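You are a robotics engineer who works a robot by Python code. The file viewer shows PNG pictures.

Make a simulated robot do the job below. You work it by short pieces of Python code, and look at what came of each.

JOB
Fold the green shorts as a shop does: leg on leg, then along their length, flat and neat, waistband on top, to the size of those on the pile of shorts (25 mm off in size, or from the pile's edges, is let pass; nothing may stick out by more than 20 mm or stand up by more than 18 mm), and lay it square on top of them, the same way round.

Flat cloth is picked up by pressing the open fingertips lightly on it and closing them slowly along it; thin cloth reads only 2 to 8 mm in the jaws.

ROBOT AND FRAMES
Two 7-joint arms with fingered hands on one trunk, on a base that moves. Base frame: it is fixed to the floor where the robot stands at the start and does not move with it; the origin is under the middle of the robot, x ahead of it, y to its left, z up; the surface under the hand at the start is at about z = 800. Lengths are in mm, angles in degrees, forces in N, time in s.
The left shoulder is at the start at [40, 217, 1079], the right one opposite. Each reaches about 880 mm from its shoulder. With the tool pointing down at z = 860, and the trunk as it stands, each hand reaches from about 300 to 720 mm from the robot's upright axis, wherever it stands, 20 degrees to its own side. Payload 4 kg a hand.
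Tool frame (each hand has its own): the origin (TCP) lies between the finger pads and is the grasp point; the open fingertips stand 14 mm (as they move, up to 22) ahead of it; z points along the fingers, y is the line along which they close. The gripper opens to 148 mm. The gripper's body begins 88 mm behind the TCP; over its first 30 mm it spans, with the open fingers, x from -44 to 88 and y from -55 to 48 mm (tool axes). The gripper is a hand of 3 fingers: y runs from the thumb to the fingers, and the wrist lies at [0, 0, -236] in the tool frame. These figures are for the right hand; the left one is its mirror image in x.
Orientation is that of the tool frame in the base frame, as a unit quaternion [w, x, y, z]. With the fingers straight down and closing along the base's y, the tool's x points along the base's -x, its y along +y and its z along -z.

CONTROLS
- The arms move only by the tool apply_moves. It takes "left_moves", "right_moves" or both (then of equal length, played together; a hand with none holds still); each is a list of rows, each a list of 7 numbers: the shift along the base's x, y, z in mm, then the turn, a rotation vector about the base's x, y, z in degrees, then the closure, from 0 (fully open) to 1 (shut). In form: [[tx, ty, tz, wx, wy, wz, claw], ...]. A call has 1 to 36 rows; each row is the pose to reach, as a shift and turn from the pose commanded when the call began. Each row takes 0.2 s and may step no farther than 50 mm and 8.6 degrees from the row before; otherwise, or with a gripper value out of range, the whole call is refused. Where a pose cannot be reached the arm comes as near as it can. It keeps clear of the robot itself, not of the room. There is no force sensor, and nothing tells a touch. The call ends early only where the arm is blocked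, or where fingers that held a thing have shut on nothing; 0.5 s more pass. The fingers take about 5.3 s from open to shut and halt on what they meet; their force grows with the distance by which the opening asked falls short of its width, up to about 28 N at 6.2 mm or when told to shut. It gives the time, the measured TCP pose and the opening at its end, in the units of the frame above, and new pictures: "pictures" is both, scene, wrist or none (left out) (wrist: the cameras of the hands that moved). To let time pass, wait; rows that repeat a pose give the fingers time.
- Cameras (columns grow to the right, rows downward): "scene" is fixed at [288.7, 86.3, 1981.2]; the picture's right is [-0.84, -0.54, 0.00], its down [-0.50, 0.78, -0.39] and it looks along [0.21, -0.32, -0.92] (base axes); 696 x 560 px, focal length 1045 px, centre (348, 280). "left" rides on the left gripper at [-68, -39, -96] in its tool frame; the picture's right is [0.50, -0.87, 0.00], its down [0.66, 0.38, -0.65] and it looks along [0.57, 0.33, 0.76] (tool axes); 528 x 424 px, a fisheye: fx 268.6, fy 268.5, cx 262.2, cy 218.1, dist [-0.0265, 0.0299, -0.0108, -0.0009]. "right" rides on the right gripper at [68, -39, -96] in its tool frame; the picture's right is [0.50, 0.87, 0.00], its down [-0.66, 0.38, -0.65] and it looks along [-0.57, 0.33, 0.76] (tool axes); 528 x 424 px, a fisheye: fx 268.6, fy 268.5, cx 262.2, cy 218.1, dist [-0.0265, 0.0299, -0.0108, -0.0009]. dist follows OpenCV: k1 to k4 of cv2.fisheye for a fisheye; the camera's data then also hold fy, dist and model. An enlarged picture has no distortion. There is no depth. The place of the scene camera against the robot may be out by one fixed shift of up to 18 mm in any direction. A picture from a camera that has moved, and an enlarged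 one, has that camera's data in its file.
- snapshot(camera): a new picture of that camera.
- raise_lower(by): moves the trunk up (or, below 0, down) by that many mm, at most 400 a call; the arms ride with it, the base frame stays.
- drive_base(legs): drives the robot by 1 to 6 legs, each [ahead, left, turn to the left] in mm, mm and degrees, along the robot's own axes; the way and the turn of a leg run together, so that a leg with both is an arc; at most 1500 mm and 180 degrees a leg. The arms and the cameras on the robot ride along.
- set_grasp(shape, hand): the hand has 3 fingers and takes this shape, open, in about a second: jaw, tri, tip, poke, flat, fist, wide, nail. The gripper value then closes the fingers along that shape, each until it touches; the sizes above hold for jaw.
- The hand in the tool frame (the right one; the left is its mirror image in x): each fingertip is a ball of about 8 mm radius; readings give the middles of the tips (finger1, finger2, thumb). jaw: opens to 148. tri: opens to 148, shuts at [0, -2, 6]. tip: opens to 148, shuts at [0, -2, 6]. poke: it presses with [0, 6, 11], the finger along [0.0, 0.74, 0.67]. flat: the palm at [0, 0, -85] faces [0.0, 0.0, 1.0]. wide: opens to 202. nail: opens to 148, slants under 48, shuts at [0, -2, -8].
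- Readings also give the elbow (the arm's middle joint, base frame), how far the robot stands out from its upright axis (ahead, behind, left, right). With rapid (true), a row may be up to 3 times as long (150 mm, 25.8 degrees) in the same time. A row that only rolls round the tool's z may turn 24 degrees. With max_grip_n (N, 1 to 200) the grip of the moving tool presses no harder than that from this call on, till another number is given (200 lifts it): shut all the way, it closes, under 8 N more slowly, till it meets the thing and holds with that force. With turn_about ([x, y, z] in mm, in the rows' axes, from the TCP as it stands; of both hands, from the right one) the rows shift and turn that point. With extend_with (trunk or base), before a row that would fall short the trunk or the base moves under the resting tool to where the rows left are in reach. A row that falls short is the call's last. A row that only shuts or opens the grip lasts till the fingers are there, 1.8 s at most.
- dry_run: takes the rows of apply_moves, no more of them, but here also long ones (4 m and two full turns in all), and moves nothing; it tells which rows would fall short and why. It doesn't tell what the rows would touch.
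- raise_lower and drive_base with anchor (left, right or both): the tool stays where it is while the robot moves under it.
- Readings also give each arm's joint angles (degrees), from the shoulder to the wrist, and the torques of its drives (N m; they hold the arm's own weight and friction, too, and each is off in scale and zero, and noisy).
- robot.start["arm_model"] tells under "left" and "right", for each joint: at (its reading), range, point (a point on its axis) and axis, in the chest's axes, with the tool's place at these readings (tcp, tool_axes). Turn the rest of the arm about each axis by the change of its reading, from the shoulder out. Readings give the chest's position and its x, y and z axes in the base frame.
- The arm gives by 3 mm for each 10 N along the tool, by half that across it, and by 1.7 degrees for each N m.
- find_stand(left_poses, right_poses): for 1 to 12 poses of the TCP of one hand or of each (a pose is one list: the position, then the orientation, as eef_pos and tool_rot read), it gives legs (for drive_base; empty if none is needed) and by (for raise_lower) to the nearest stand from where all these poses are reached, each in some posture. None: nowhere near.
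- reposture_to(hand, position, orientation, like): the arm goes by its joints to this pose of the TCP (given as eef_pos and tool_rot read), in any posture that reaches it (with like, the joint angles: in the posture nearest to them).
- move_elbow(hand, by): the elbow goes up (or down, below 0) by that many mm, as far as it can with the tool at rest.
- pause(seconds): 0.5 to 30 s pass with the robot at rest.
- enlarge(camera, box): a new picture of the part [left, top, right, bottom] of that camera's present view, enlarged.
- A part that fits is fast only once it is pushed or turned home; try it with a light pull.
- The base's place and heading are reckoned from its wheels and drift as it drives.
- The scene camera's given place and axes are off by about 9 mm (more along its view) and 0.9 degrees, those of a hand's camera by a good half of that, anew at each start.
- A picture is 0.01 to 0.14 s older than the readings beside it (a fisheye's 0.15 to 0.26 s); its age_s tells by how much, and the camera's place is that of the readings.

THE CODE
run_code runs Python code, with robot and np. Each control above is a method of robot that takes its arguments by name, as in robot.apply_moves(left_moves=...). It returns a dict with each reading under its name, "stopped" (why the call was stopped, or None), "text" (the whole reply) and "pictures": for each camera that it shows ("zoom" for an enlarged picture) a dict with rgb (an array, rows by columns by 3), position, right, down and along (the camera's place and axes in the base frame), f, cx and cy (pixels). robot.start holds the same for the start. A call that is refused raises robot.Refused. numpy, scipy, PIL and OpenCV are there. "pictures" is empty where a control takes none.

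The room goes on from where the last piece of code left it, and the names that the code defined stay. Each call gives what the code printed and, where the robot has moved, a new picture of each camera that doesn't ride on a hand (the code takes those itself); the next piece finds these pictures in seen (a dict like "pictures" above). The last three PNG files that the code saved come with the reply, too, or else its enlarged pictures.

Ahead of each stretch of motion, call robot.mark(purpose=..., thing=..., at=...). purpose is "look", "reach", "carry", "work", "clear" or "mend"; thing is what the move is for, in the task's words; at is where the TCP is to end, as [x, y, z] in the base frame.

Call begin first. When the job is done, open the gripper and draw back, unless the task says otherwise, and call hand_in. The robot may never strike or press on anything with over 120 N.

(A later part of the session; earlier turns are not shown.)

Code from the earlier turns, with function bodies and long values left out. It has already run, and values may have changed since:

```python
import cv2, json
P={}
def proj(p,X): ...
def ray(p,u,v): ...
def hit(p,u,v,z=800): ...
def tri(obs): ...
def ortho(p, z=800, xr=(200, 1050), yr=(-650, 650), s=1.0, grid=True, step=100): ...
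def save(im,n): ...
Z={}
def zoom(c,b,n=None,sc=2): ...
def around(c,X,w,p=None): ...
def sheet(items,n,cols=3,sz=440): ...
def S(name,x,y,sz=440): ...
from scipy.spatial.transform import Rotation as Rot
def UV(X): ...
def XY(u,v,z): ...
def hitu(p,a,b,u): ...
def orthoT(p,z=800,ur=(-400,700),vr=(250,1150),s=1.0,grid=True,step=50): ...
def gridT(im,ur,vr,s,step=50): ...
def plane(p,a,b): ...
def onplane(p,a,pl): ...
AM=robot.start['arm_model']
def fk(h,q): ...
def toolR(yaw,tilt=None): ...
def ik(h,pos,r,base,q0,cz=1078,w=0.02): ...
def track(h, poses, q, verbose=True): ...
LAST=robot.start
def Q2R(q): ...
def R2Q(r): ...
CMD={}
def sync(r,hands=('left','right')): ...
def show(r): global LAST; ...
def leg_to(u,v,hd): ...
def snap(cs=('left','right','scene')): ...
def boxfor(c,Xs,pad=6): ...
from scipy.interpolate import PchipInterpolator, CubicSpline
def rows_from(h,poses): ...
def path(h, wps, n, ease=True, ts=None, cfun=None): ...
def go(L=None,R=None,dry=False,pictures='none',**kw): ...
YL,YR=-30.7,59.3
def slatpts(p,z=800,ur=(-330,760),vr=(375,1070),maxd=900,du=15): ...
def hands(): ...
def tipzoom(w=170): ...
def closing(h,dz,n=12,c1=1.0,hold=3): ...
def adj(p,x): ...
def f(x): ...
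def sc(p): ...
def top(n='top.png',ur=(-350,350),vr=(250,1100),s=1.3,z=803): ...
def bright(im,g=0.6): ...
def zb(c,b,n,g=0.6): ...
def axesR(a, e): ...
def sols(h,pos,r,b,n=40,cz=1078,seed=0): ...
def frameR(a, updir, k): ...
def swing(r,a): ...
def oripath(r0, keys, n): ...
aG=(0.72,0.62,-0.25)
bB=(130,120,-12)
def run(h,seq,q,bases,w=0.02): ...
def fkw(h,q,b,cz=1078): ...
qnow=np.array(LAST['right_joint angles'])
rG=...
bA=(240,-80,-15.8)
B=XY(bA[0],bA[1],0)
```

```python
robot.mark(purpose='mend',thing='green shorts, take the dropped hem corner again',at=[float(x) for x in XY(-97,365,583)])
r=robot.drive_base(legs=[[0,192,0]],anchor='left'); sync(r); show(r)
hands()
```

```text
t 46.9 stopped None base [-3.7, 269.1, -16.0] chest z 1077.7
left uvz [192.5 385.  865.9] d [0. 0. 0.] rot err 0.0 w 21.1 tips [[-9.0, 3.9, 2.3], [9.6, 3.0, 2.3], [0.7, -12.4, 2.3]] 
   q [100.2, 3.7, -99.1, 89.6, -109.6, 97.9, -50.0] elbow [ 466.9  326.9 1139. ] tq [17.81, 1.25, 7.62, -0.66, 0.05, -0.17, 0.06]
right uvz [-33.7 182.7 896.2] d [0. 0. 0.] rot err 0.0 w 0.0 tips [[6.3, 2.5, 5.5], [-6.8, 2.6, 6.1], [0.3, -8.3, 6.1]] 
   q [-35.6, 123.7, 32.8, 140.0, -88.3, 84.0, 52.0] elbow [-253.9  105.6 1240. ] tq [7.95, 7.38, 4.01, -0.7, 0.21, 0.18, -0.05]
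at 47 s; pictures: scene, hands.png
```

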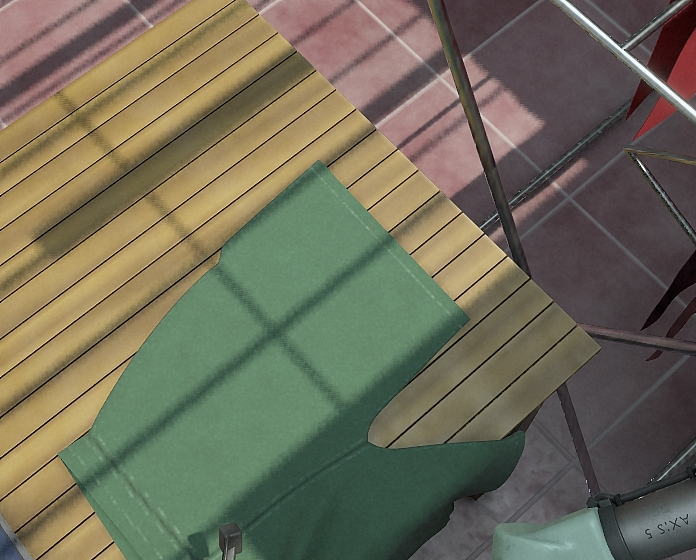

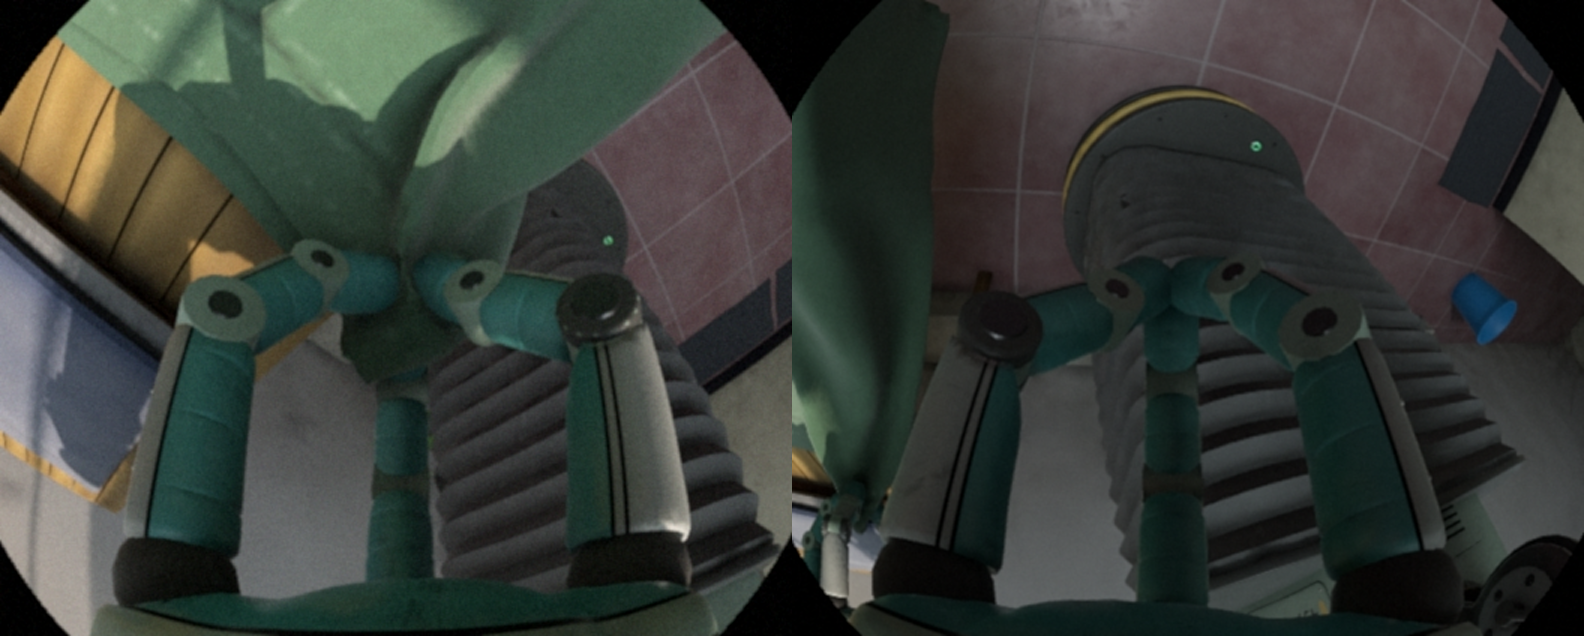

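```python
def basenow():
    bx,by,hd=LAST['robot x, y, heading']; w=UV([bx,by,0]); return (w[0],w[1],hd)
bA=basenow(); B=XY(bA[0],bA[1],0); qnow=np.array(LAST['right_joint angles'])
pre=(-85,258,655); r1=swing(rG,(0.52,0.74,-0.35))
q1,e,pts=ik('right',XY(*pre),r1,(B[0],B[1],bA[2]),np.array([-20,20,28,100,-110,80,-52.]),w=0.05)
W=[];T=[];E=[]
for s in np.linspace(0,1,21):
    p,R,pts=fkw('right',qnow+(q1-qnow)*s,bA); T.append(UV(p));W.append(UV(pts[5]));E.append(UV(pts[3]))
W,T,E=map(np.array,(W,T,E))
print(bA,np.round(q1),e,W[W[:,0].argmin()],T[T[:,1].argmax()],E[E[:,0].argmin()],E[-1])
if W[:,0].min()>-300 and T[:,1].max()<295:
    r=robot.reposture_to(hand='right',position=[float(x) for x in XY(*pre)],orientation=[float(x) for x in R2Q(r1)],like=[float(x) for x in q1])
    sync(r,('right',)); show(r); snap(('right',))
    save(cv2.resize(bright(P['right']['rgb']),None,fx=2,fy=2,interpolation=cv2.INTER_CUBIC),'r.png')
```

```text
(np.float64(258.05912731325475), np.float64(-76.38053947388288), -16.0) [ -26.   16.   35.  107. -110.   77.  -50.] 0.013043932016858606 [-268.6  146.6  914. ] [-119.6  276.8  799. ] [-324.7  -22.9 1058.1] [ -73.3 -164.2  755.1]
t 51.3 stopped None base [-3.8, 268.9, -16.0] chest z 1078.0
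left uvz [192.6 385.1 865.9] d [0.1 0.1 0. ] rot err 0.0 w 21.1 tips [[-9.0, 3.9, 2.3], [9.6, 3.0, 2.3], [0.7, -12.4, 2.3]] 
   q [100.1, 3.7, -99.2, 89.4, -109.6, 97.8, -50.2] elbow [ 466.9  326.9 1138. ] tq [17.52, 1.0, 7.44, 0.36, -0.05, -0.15, 0.01]
right uvz [-85.4 257.9 654.9] d [0. 0. 0.] rot err 0.0 w 0.8 tips [[6.3, 2.5, 5.5], [-6.8, 2.6, 6.1], [1.0, -9.3, 6.3]] 
   q [-26.7, 17.6, 32.9, 106.8, -107.0, 73.8, -49.3] elbow [ -83.3 -170.8  761. ] tq [-1.52, 6.63, 2.43, 4.18, 0.91, 0.07, -0.17]
at 51 s; pictures: scene, r.png
```

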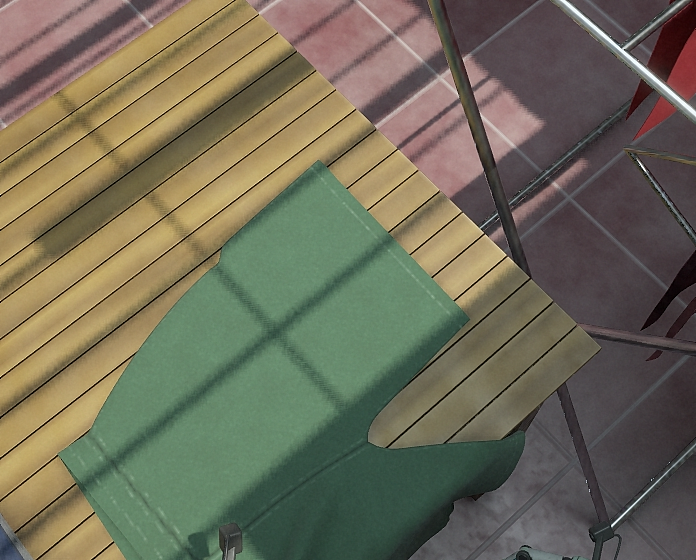

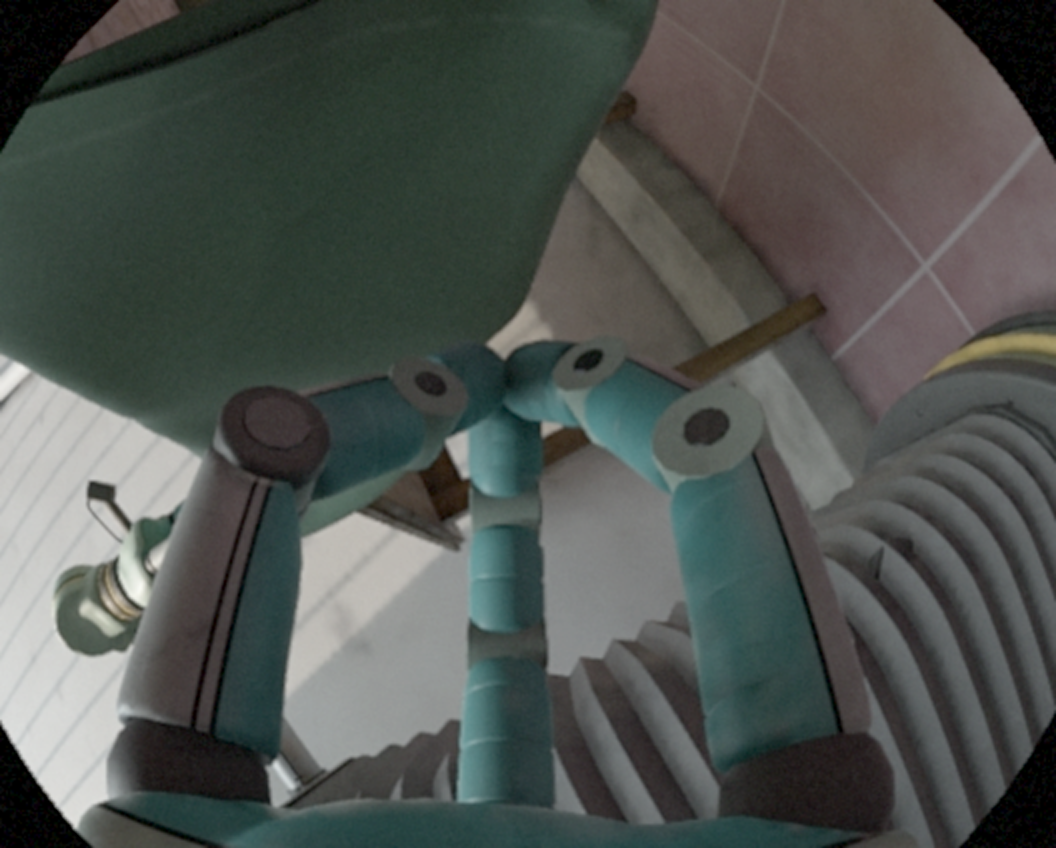

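```python
zb('right',[100,0,380,120],'ia')
zb('scene',[410,460,510,560],'ib')
print(UV(Z['ia']['position']))
```

```text
[-203.5  219.9  666.4]
at 51 s; pictures: zia.png, zib.png
```

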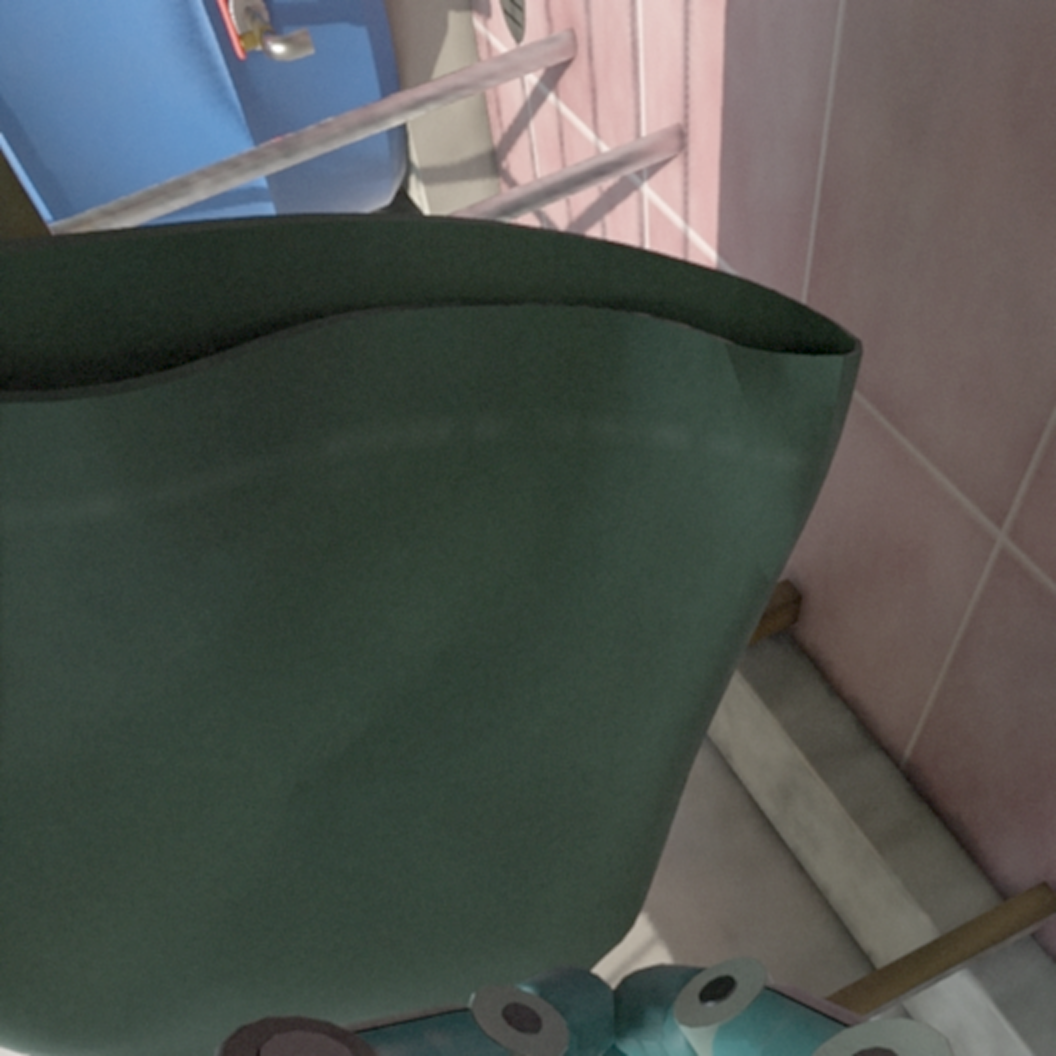

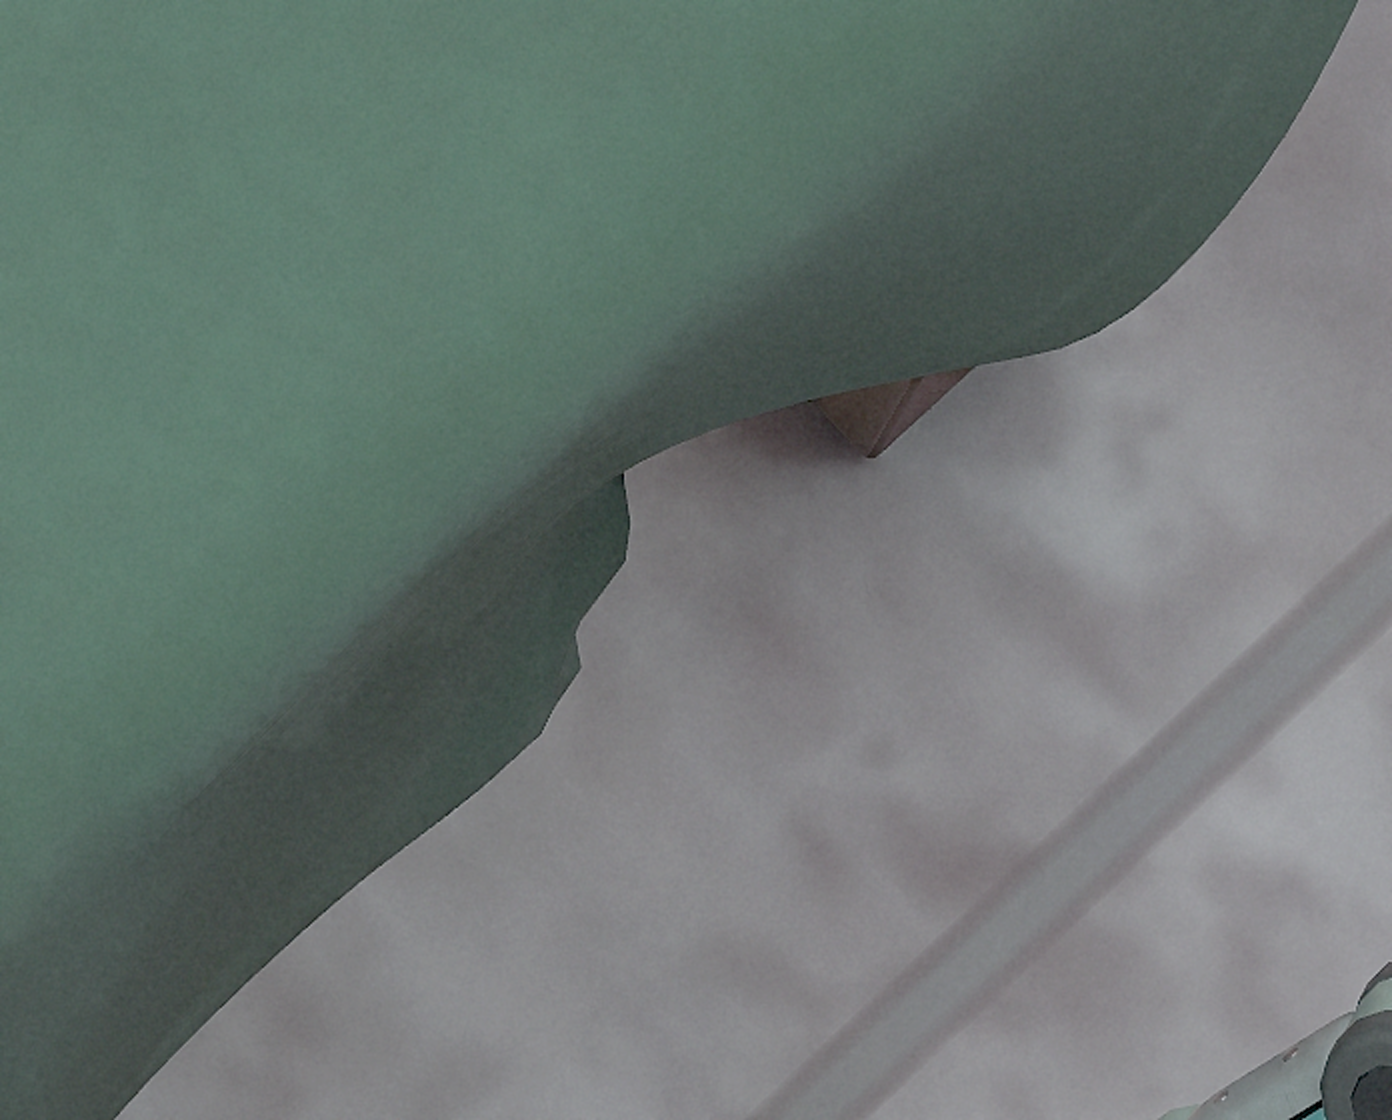

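```python
a=Z['ia']; b=sc(Z['ib'])
for pb in [(540,735),(581,666),(627,560)]:
    X,e=tri([(a,860/2,346/2),(b,pb[0]/2,pb[1]/2)]); print(pb,UV(X),e)
X,e=tri([(a,860/2,346/2),(Z['hd'],800/2,433/2)]); print('hd',UV(X),e)
def curve3d(pa,A,pb,Bc):
    Bc=np.array(Bc,float)/2; t=np.linspace(0,len(Bc)-1,200); Bi=np.c_[np.interp(t,range(len(Bc)),Bc[:,0]),np.interp(t,range(len(Bc)),Bc[:,1])]
    for x in A:
        res=[tri([(pa,x[0]/2,x[1]/2),(pb,*y)]) for y in Bi]; i=np.argmin([r_[1][0] for r_ in res]); print(x,UV(res[i][0]),res[i][1])
print('back layer hem')
curve3d(a,[(760,285),(600,240),(450,218),(300,215)],Z['hd'],[(800,433),(720,420),(658,411)])
print('front hem via scene')
curve3d(a,[(730,342),(620,311),(450,305),(300,325),(100,385)],b,[(540,735),(581,666),(575,632),(627,560),(630,520),(622,470),(800,400),(1060,348),(1200,240),(1355,0)])
print('seam')
curve3d(a,[(820,490),(770,600),(700,740),(640,910)],b,[(540,735),(440,820),(300,940),(115,1118)])
```

```text
(540, 735) [-111.8  357.4  546.9] [5.9, 5.9]
(581, 666) [-117.   357.1  550.2] [1.5, 1.5]
(627, 560) [-123.9  358.2  554. ] [5.1, 5.1]
hd [-112.6  362.1  547.3] [2.8, 2.8]
back layer hem
(760, 285) [-112.4  395.6  550.5] [0.9, 0.9]
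(600, 240) [-134.2  377.1  596.7] [2.2, 2.2]
(450, 218) [-146.9  365.5  625.6] [2.1, 2.1]
(300, 215) [-155.6  357.3  647.3] [1.2, 1.2]
front hem via scene
(730, 342) [-125.   361.3  578.6] [0.0, 0.0]
(620, 311) [-133.8  363.1  599.8] [0.0, 0.0]
(450, 305) [-146.5  352.3  631.6] [0.0, 0.0]
(300, 325) [-153.4  344.   653.6] [0.0, 0.0]
(100, 385) [-156.9  337.8  678.4] [0.2, 0.2]
seam
(820, 490) [-98.4 353.2 557.9] [0.0, 0.0]
(770, 600) [-77.5 353.1 567.5] [0.0, 0.0]
(700, 740) [-44.1 351.7 587.2] [0.1, 0.1]
(640, 910) [-21.7 337.3 624.3] [13.3, 13.3]
at 51 s; pictures: none, as the robot has not moved
```

```python
print('leg foot',UV(hit(b,873/2,457/2,0)))
aG=(0.78,0.56,-0.28); rG=frameR(aG,(0.05,0,1),2)
R=path('right',[((-140,285,605),None,0.75),((-152,325,581),rG,0.55),((-140,352,580),rG,0.5)],14)
R=path('right',[((-135,283,608),Rot.from_rotvec(0.6*(rG*CMD['right'][1].inv()).as_rotvec())*CMD['right'][1],0.72),((-152,325,581),rG,0.55),((-140,352,580),rG,0.5)],15)
r=go(None,R,dry=True)
if 'every row is in reach' in r['text']:
    robot.mark(purpose='mend',thing='green shorts, take the dropped hem corner again',at=[float(x) for x in XY(-102,362,584)])
    r=go(None,R); snap(('right',))
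    save(cv2.resize(bright(P['right']['rgb']),None,fx=2,fy=2,interpolation=cv2.INTER_CUBIC),'r.png')
    zb('scene',[400,440,600,560],'ib')
```

```text
leg foot [-279.3  386.6    0. ]
every row is in reach
right fingertips at the last pose, as now bent (base frame): [[305.0, -228.0, 572.0], [303.0, -220.0, 583.0], [311.0, -231.0, 583.0]]
t 54.7 stopped None base [-3.8, 268.9, -16.0] chest z 1078.0
left uvz [192.6 385.1 865.9] d [0.2 0.1 0. ] rot err 0.0 w 21.1 tips [[-9.0, 3.9, 2.3], [9.6, 3.0, 2.3], [0.7, -12.4, 2.3]] 
   q [100.2, 3.8, -99.1, 89.7, -109.6, 97.8, -50.0] elbow [ 466.9  326.9 1139. ] tq [17.52, 1.24, 7.31, 0.08, -0.01, -0.17, -0.03]
right uvz [-140.2  351.9  579.9] d [-0.2 -0.2 -0.1] rot err 0.3 w 74.1 tips [[39.5, 22.2, 4.6], [-39.0, 21.8, 6.2], [-0.5, -44.7, 4.5]] 
   q [7.1, 35.2, 8.8, 44.9, -96.4, 97.4, -85.5] elbow [-173.5   25.9  789. ] tq [6.4, 11.18, 2.3, 3.29, 0.79, 0.46, -0.11]
at 55 s; pictures: scene, r.png, zib.png
```

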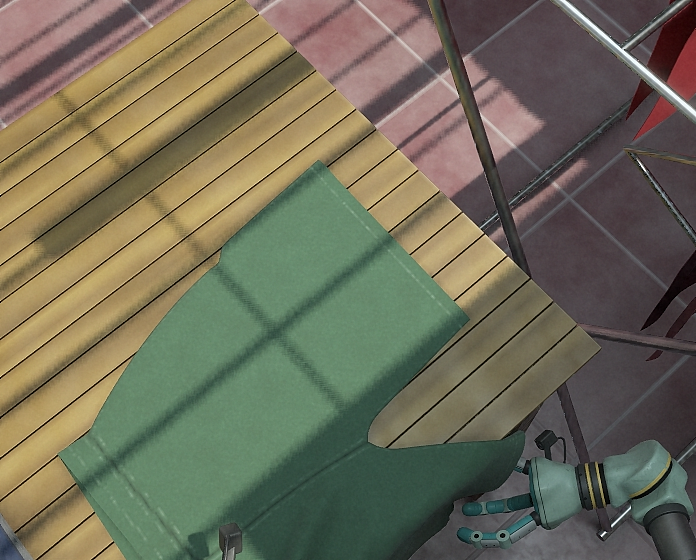

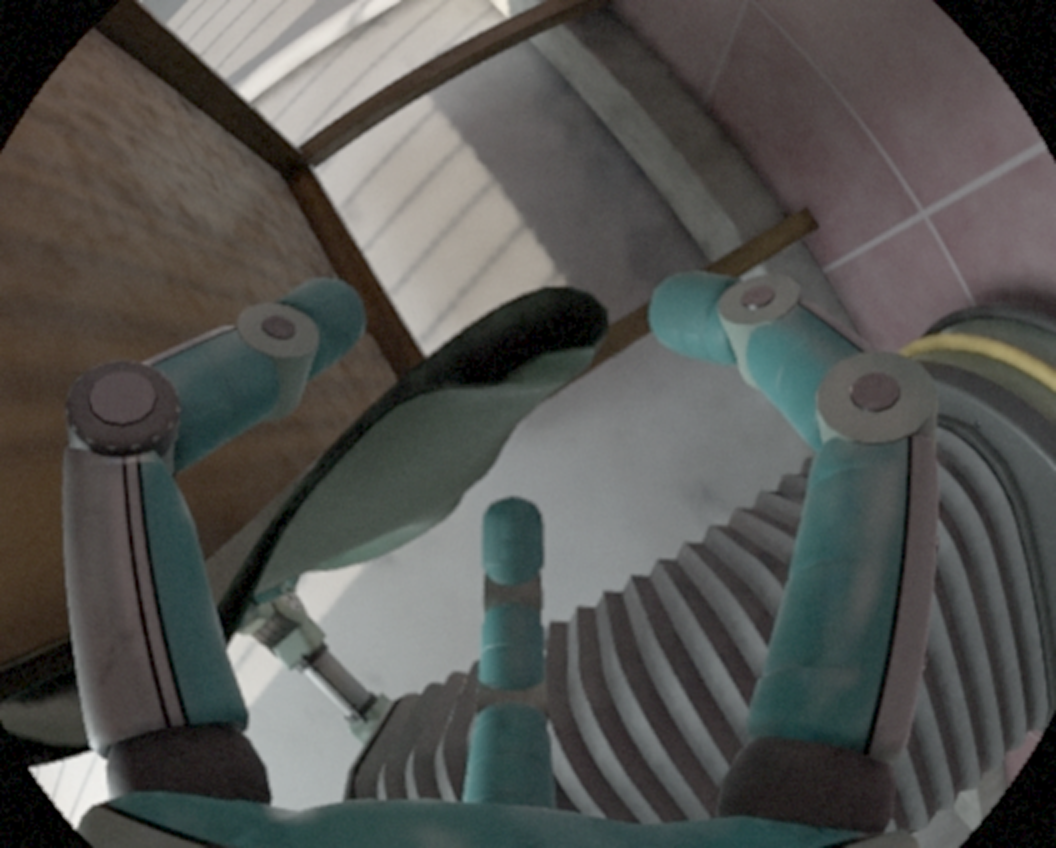

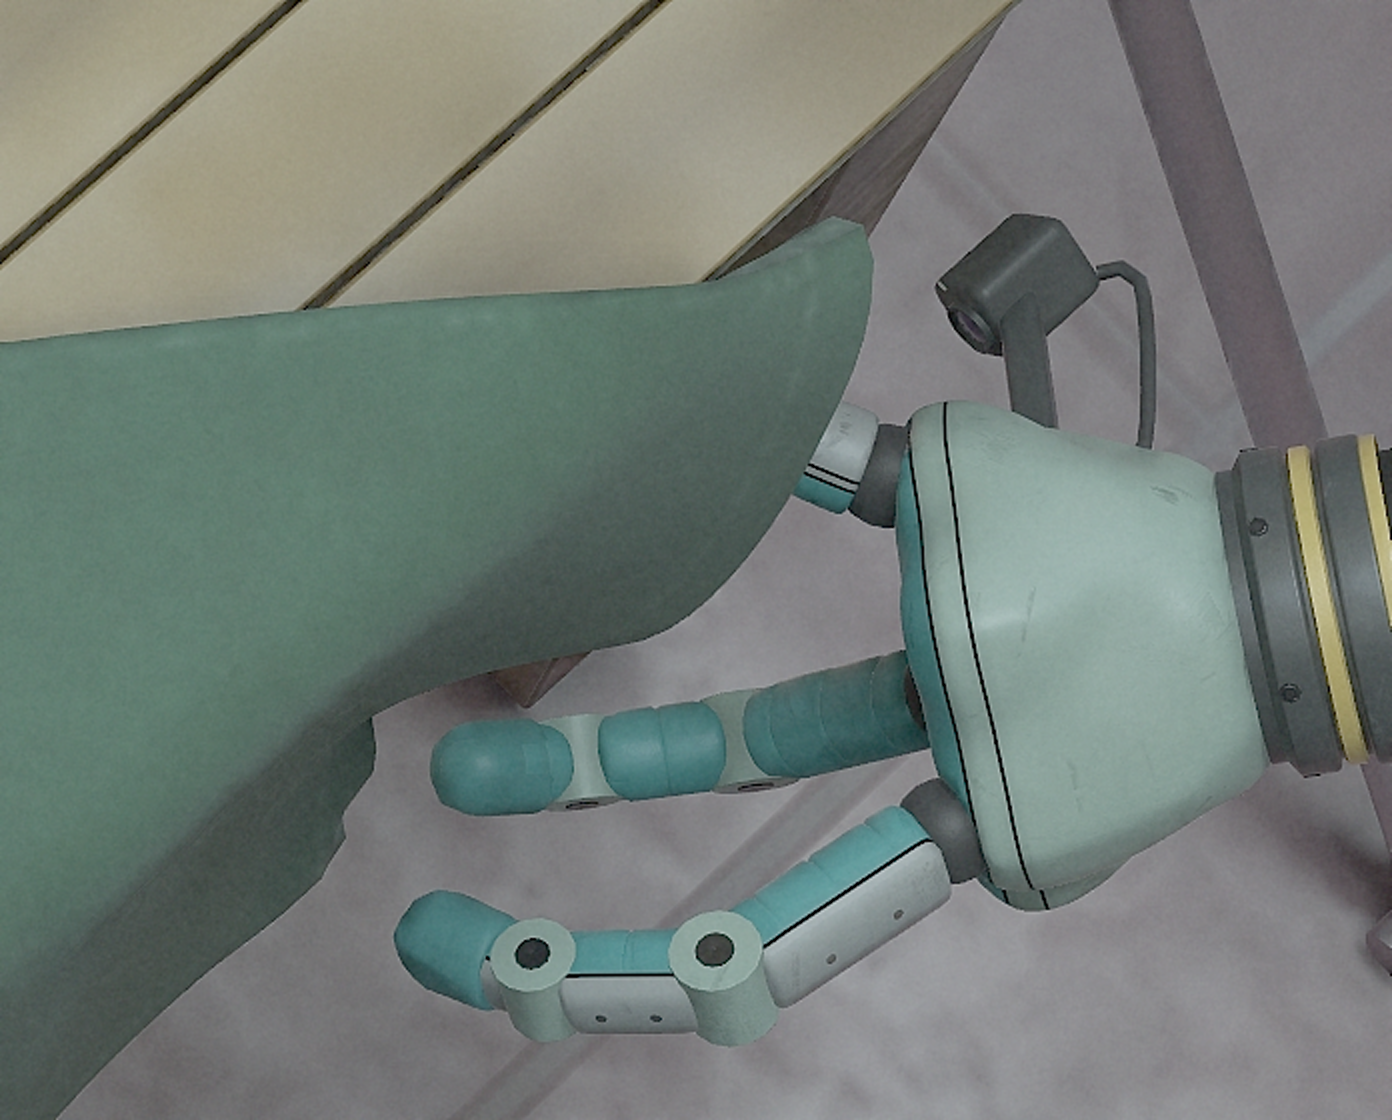

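```python
R=path('right',[((-101,364,581),None,0.55)],6)
R+=[(R[-1][0],R[-1][1],1.0)]*2
r=go(None,R); snap(('right',))
save(cv2.resize(bright(P['right']['rgb']),None,fx=2,fy=2,interpolation=cv2.INTER_CUBIC),'r.png')
zb('scene',[400,460,520,560],'ib')
```

```text
t 59.4 stopped None base [-3.8, 268.9, -16.0] chest z 1077.6
left uvz [192.6 385.1 865.9] d [0.1 0.1 0. ] rot err 0.0 w 21.1 tips [[-9.0, 3.9, 2.3], [9.6, 3.0, 2.3], [0.7, -12.4, 2.3]] 
   q [100.2, 3.8, -99.1, 89.6, -109.6, 97.9, -50.0] elbow [ 466.9  326.9 1139. ] tq [17.62, 1.36, 7.46, -0.41, 0.01, -0.16, -0.04]
right uvz [-101.3  364.1  580.7] d [ 0.  -0.3 -0.3] rot err 0.3 w 0.0 tips [[6.8, 5.9, 7.7], [-7.2, 5.3, 8.4], [0.2, -8.0, 7.3]] 
   q [4.7, 30.7, 11.8, 54.4, -99.6, 92.5, -77.6] elbow [-149.5   15.   771. ] tq [5.73, 10.39, 2.15, 3.74, 0.81, 0.41, -0.13]
at 60 s; pictures: scene, r.png, zib.png
```

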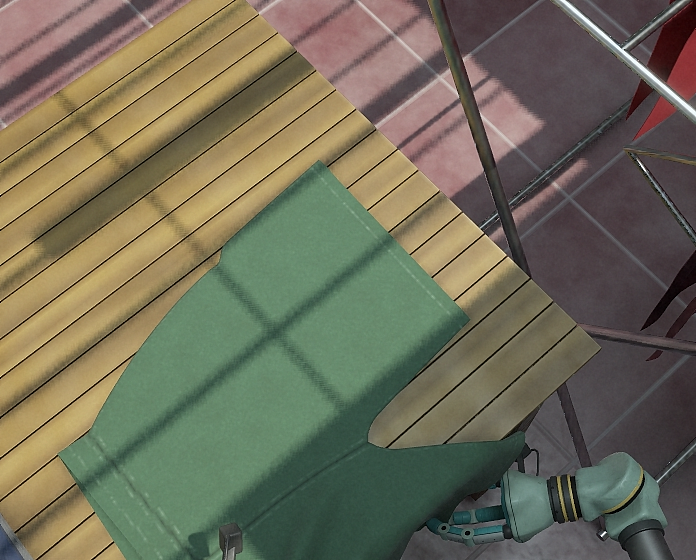

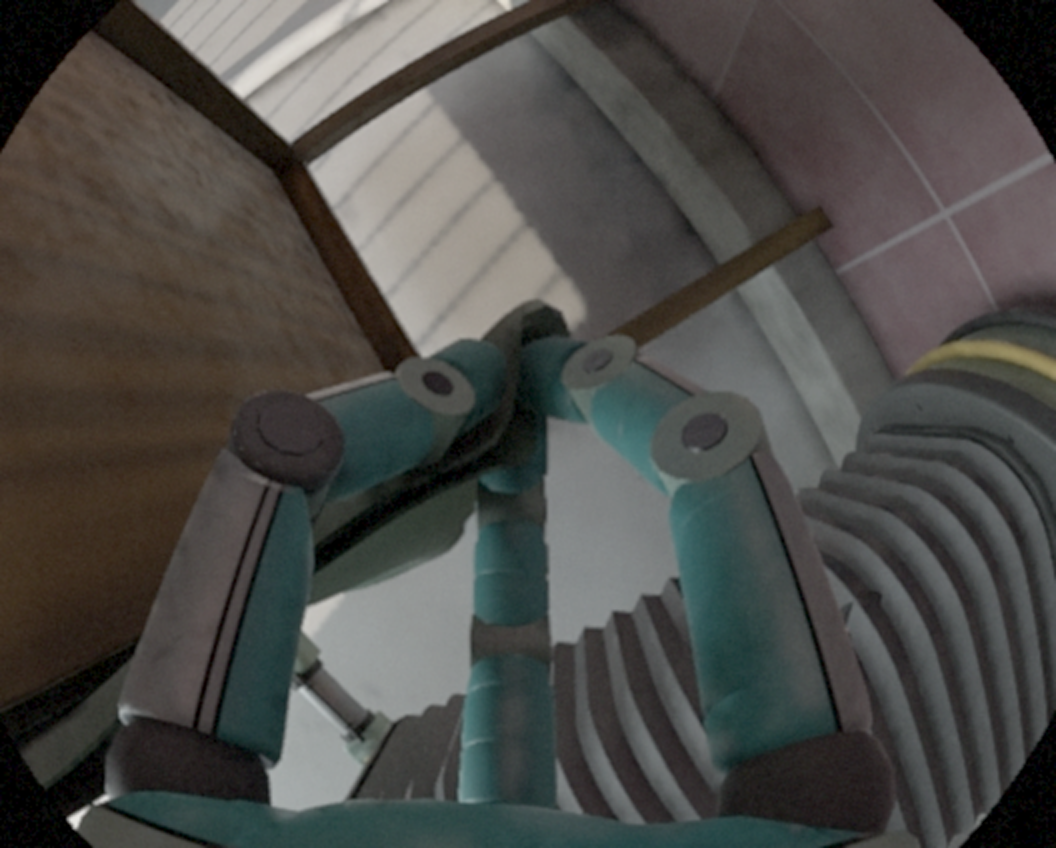

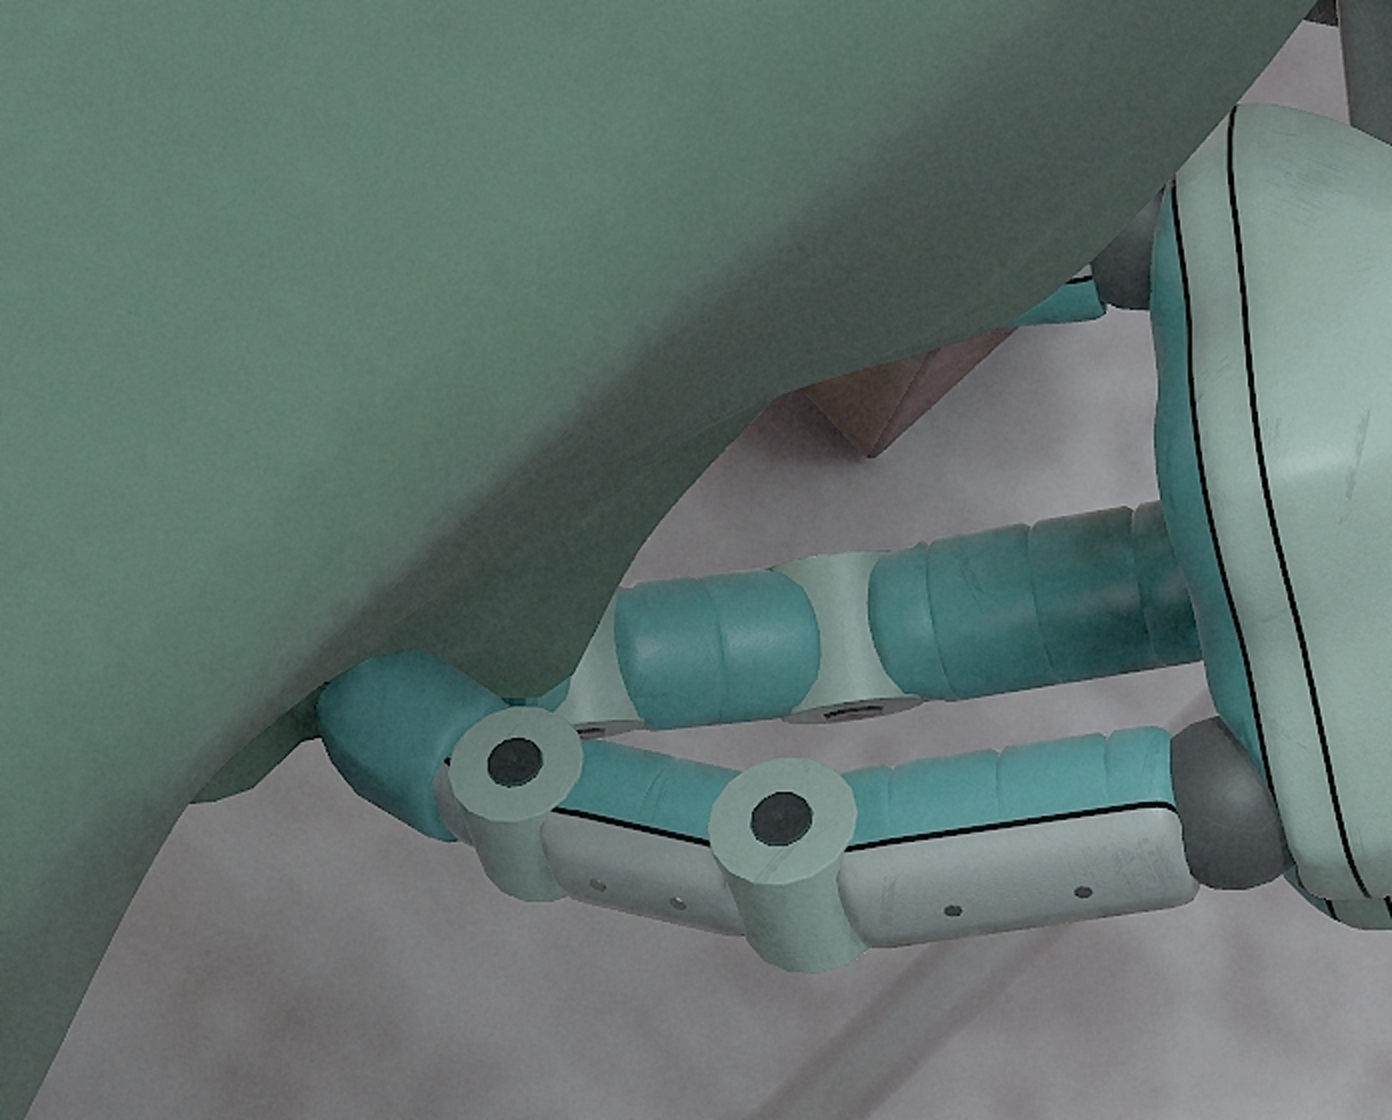

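```python
zb('right',[200,130,330,260],'ic')
print(LAST['text'])
```

```text
time: 59.4
left_eef_pos: [422.8, 81.2, 865.9]
left_tool_rot: [-0.001, 0.264, 0.965, -0.001]
left_gripper_width: 21.1
left_shape: jaw
left_fingertips: [[-9.0, 3.9, 2.3], [9.6, 3.0, 2.3], [0.7, -12.4, 2.3]]
left_joint angles: [100.2, 3.8, -99.1, 89.6, -109.6, 97.9, -50.0]
left_joint torques: [17.62, 1.36, 7.46, -0.41, 0.01, -0.16, -0.04]
left_elbow: [441.0, 361.0, 1139.0]
right_eef_pos: [323.1, -196.0, 580.7]
right_tool_rot: [0.599, -0.46, 0.655, 0.034]
right_gripper_width: 0.0
right_shape: jaw
right_fingertips: [[6.8, 5.9, 7.7], [-7.2, 5.3, 8.4], [0.2, -8.0, 7.3]]
right_joint angles: [4.7, 30.7, 11.8, 54.4, -99.6, 92.5, -77.6]
right_joint torques: [5.73, 10.39, 2.15, 3.74, 0.81, 0.41, -0.13]
right_elbow: [-26.0, -148.0, 771.0]
right joints allow a turn about the tool's z of: [250.0, -90.0]
trunk travel left (down, up): [-248.0, 258.0]
robot x, y, heading: [-3.8, 268.9, -16.0]
stands out: [540.0, 280.0, 280.0, 600.0]
chest position: [-0.3, 267.0, 1077.6]
chest axes: [[0.9605, -0.2781, -0.0038], [0.2781, 0.9605, 0.0019], [0.0031, -0.0028, 1.0]]
at 60 s; pictures: zic.png
```

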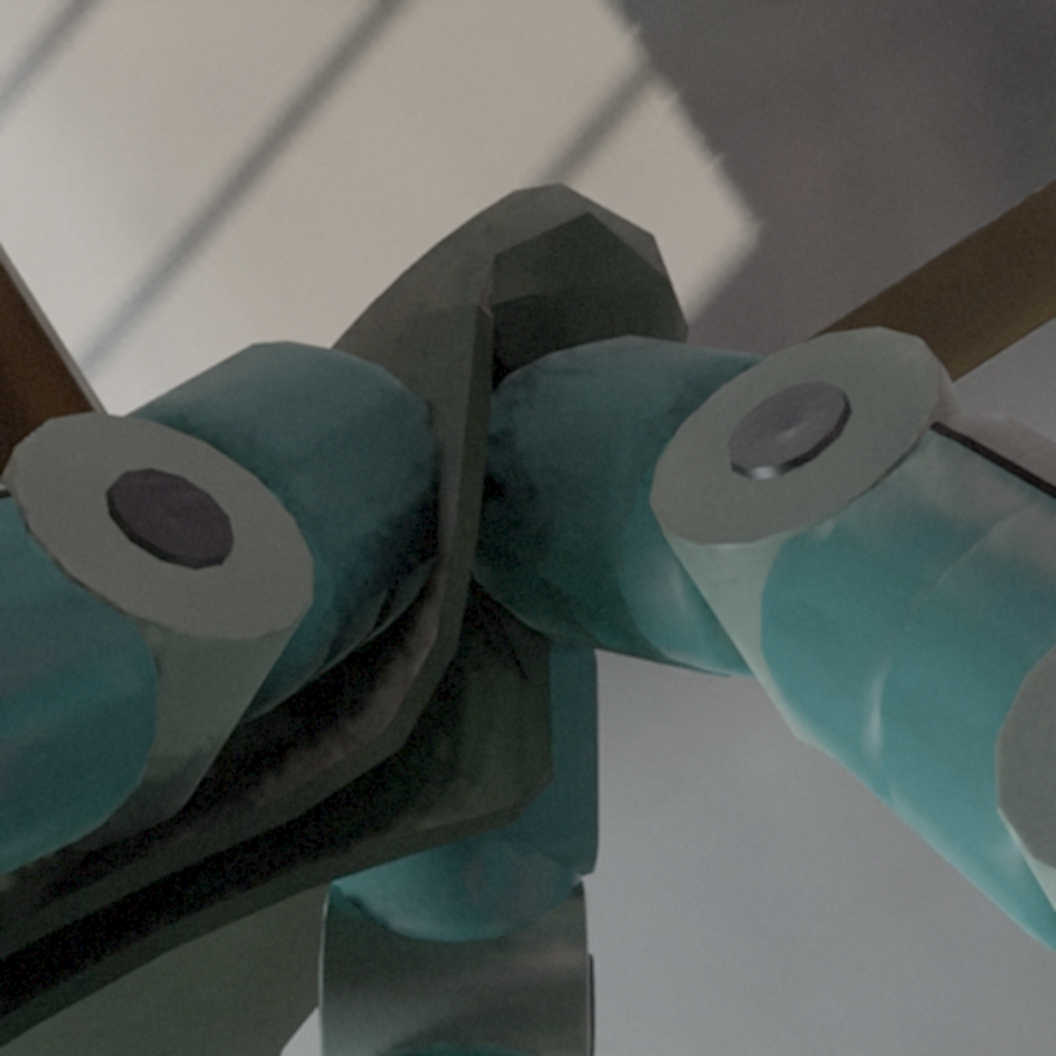

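```python
def keypath(h,keys,n,c=None,ease=True):
    p0,r0,c0=CMD[h]; keys=[(UV(p0),UV(r0.apply([0,0,1])),0)]+keys
    K=np.array([np.r_[k[0],np.array(k[1])/np.linalg.norm(k[1]),k[2]] for k in keys])
    f=PchipInterpolator(np.linspace(0,1,len(K)),K); out=[]; r=r0; ro=0
    s=np.arange(1,n+1)/n
    if ease: s=0.7*s+0.3*(3*s**2-2*s**3)
    for x in f(s):
        r=swing(r,x[3:6])*Rot.from_euler('z',x[6]-ro,degrees=True); ro=x[6]; out.append((XY(*x[:3]),r,c0 if c is None else c))
    return out
def steps(h,seq):
    pr=CMD[h]; m=[0,0]
    for s_ in seq:
        m=[max(m[0],np.linalg.norm(s_[0]-pr[0])),max(m[1],np.degrees((s_[1]*pr[1].inv()).magnitude()))]; pr=s_
    return np.round(m,1)
R=keypath('right',[((-135,290,640),(0.65,0.6,-0.45),25),((-170,255,740),(0.5,0.5,-0.7),52),((-195,255,850),(0.35,0.35,-0.87),80),((-208,325,960),(0.25,0.25,-0.93),108),((-218,440,1015),(0.2,0.15,-0.97),135)],28)
L=[tuple(CMD['left'])]*16+path('left',[((193,410,890),None,None),((194,465,908),None,None)],12)
print(steps('right',R))
w_,mm,qs,els=run('right',[(UV(p),r_) for p,r_,c in R],np.array(LAST['right_joint angles']),[basenow()]*len(R))
print(w_,mm,np.round(qs[::5]),np.round(els[::5]))
r=go(L,R,dry=True)
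```

```text
[28.1  6.7]
0.012007505905307985 21.83334563871368 [[   1.   31.   14.   59. -100.   91.  -72.]
 [ -16.   31.   26.   87. -106.   86.  -31.]
 [ -25.   40.   38.  112. -121.   95.   20.]
 [ -20.   59.   43.  120. -129.  116.   62.]
 [  -8.   91.   24.  108. -107.  104.  102.]
 [ -33.  118.   33.   83.  -84.   93.  116.]] [[-152.   -1.  770.]
 [-161.  -94.  779.]
 [-209. -127.  827.]
 [-283.  -77.  912.]
 [-324.   -9. 1094.]
 [-275.   83. 1220.]]
every row is in reach
left fingertips at the last pose, as now bent (base frame): [[510.0, 60.0, 906.0], [494.0, 69.0, 906.0], [494.0, 50.0, 906.0]]
right fingertips at the last pose, as now bent (base frame): [[369.0, -319.0, 1009.0], [373.0, -332.0, 1008.0], [359.0, -330.0, 1006.0]]
at 60 s; pictures: scene
```

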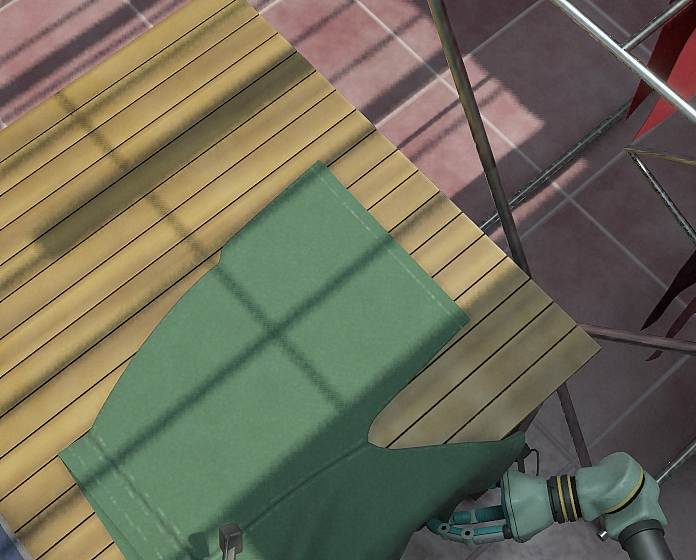

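```python
robot.mark(purpose='work',thing='green shorts, fold the near leg over onto the far leg',at=[float(x) for x in XY(-230,755,830)])
R=keypath('right',[((-135,292,640),(0.65,0.6,-0.45),25),((-168,262,740),(0.55,0.55,-0.62),52),((-195,275,850),(0.45,0.5,-0.74),80)],16)
print(steps('right',R))
r=go(None,R); snap(('right','left'))
save(np.hstack([cv2.resize(bright(P[c]['rgb']),(792,636),interpolation=cv2.INTER_CUBIC) for c in ('left','right')]),'hands.png')
```

```text
[25.   6.4]
t 63.6 stopped None base [-3.8, 268.9, -16.1] chest z 1078.3
left uvz [192.5 385.  865.9] d [0. 0. 0.] rot err 0.0 w 21.1 tips [[-9.0, 3.9, 2.3], [9.6, 3.0, 2.3], [0.7, -12.4, 2.3]] 
   q [100.1, 3.9, -99.1, 89.6, -109.6, 97.8, -50.1] elbow [ 467.8  326.6 1139. ] tq [17.72, 2.53, 7.53, -0.15, -0.03, -0.15, -0.01]
right uvz [-194.9  274.9  849.9] d [-0.1  0.1 -0.1] rot err 0.3 w 0.0 tips [[7.5, 4.4, 7.9], [-7.2, 5.3, 8.4], [0.2, -8.0, 7.3]] 
   q [-19.1, 54.3, 46.3, 117.0, -121.8, 108.6, 62.6] elbow [-266.9  -84.9  887. ] tq [2.19, 13.89, 4.75, 2.29, 0.22, -0.04, -0.04]
at 64 s; pictures: scene, hands.png
```

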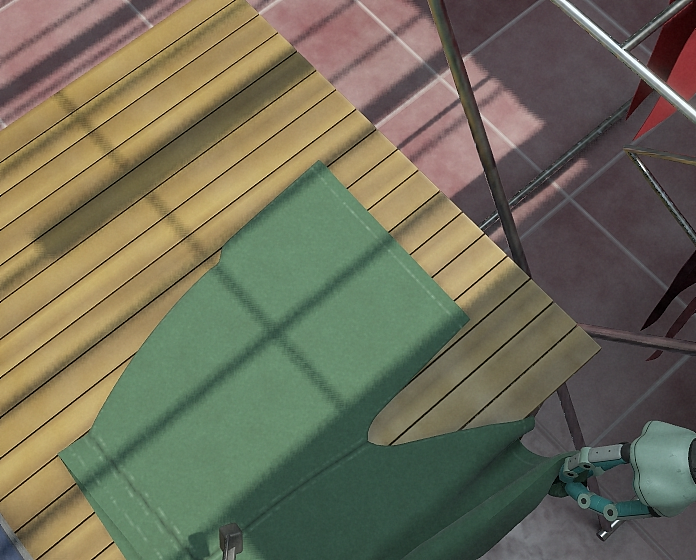

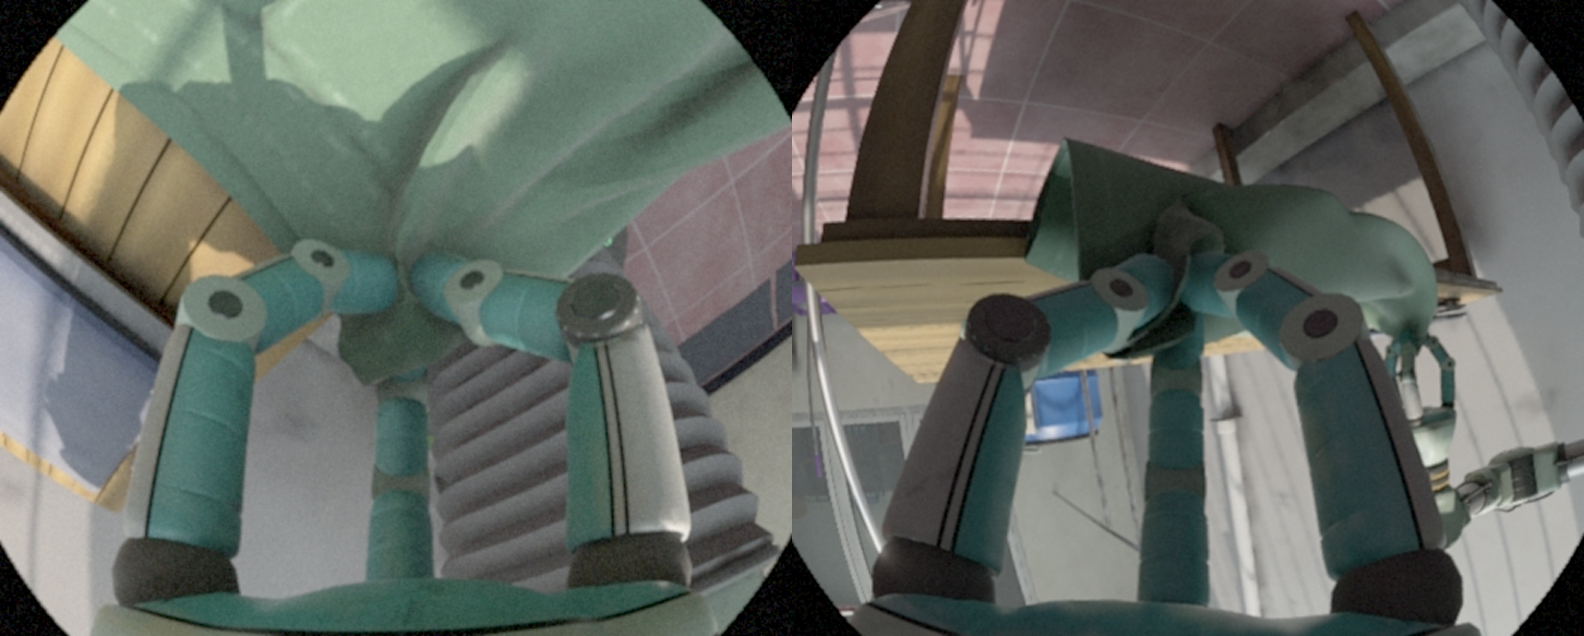

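```python
r=robot.raise_lower(by=130,anchor='left'); sync(r); show(r)
cz=r['chest position'][2]
def run(h,seq,q,bases,w=0.02,cz=1078):
    worst=0; mm=999; els=[]; qs=[]
    for (p,r),b in zip(seq,bases):
        B=XY(b[0],b[1],0); qn,e,pts=ik(h,XY(*p),r,(B[0],B[1],b[2]),q,w=w,cz=cz); worst=max(worst,e); q=qn
        rg=np.array(AM[h]['range']); mm=min(mm,np.minimum(q-rg[:,0],rg[:,1]-q).min()); els.append(UV(pts[3])); qs.append(q)
    return worst,mm,np.array(qs),np.array(els)
R=keypath('right',[((-207,360,1030),(0.35,0.5,-0.8),25),((-218,480,1040),(0.25,0.45,-0.86),50)],12)
q=np.array(LAST['right_joint angles'])
w_,mm,qs,els=run('right',[(UV(p),r_) for p,r_,c in R],q,[basenow()]*len(R),cz=cz); print(w_,mm,np.round(qs[::3]),np.round(els[::3]))
for b2 in [(150,125,-16),(150,115,-5)]:
    bs=[np.array(basenow())+(np.array(b2)-basenow())*s for s in np.linspace(0.2,1,5)]
    w_,mm,q2,els=run('right',[(UV(R[-1][0]),R[-1][1])]*5,qs[-1],bs,cz=cz); print(b2,w_,mm,np.round(q2[-1]),np.round(els[-1]))
    seq=oripath(R[-1][1],[(UV(R[-1][0]),UV(R[-1][1].apply([0,0,1])),0),((-226,620,930),(0.2,0.25,-1),25),((-230,755,835),(0.1,0.05,-1),45)],10)
    w_,mm,q3,els=run('right',seq,q2[-1],[b2]*10,cz=cz); print(w_,mm,np.round(q3[::3]),np.round(els[::3]),UV((seq[-1][1]*Rot.from_euler('z',-240,degrees=True)).apply([0,1,0])))
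hands()
```

```text
t 66.8 stopped None base [-3.8, 268.9, -16.0] chest z 1206.6
left uvz [192.5 384.7 864.9] d [0. 0. 0.] rot err 0.0 w 21.1 tips [[-9.0, 3.9, 2.3], [9.6, 3.0, 2.3], [0.7, -12.4, 2.3]] 
   q [86.9, 2.5, -105.5, 86.8, -118.1, 88.0, -45.3] elbow [ 459.4  330.  1180. ] tq [17.93, 1.22, 6.6, 0.75, -0.09, -0.02, 0.02]
right uvz [-195.1  275.5  978.2] d [0. 0. 0.] rot err 0.0 w 0.0 tips [[7.5, 4.4, 7.9], [-7.2, 5.3, 8.4], [0.2, -8.0, 7.3]] 
   q [-19.3, 54.3, 46.3, 117.0, -121.6, 108.4, 62.6] elbow [-267.2  -85.9 1016. ] tq [1.3, 13.86, 4.95, 1.77, 0.35, -0.07, -0.1]
0.004146797212786397 18.21402334312694 [[ -17.   56.   44.  116. -122.  109.   67.]
 [  -6.   62.   35.  112. -125.  109.   84.]
 [  14.   66.   15.  105. -129.  109.  100.]
 [  39.   62.   -6.   93. -140.  115.  109.]] [[-273.  -72. 1022.]
 [-290.  -29. 1051.]
 [-296.   25. 1077.]
 [-280.   95. 1090.]]
(150, 125, -16) 0.00537397627127583 6.132040452637597 [   8.   60.   26.  138. -142.  132.  135.] [-392.  213. 1045.]
0.010202257122301436 1.0000000000000284 [[  13.   59.   16.  132. -147.  131.  138.]
 [  30.   52.   -9.  111. -159.  131.  143.]
 [  45.   44.  -26.   84. -163.  124.  149.]
 [  62.   29.  -38.   41. -163.  110.  151.]] [[-387.  233. 1042.]
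 [-355.  302. 1027.]
 [-312.  375. 1035.]
 [-229.  465. 1075.]] [-0.8 -0.6 -0.1]
(150, 115, -5) 0.007808997929963596 3.638345282340026 [ -14.   56.   58.  140. -147.  143.  125.] [-371.  227. 1025.]
0.006171367496457578 1.0000000000000284 [[ -10.   56.   47.  135. -151.  140.  130.]
 [   8.   56.   18.  116. -161.  135.  140.]
 [  28.   53.   -7.   91. -163.  127.  149.]
 [  50.   44.  -29.   55. -163.  115.  154.]] [[-368.  243. 1023.]
 [-348.  307. 1017.]
 [-316.  378. 1027.]
 [-251.  464. 1055.]] [-0.8 -0.6 -0.1]
at 67 s; pictures: scene, hands.png
```

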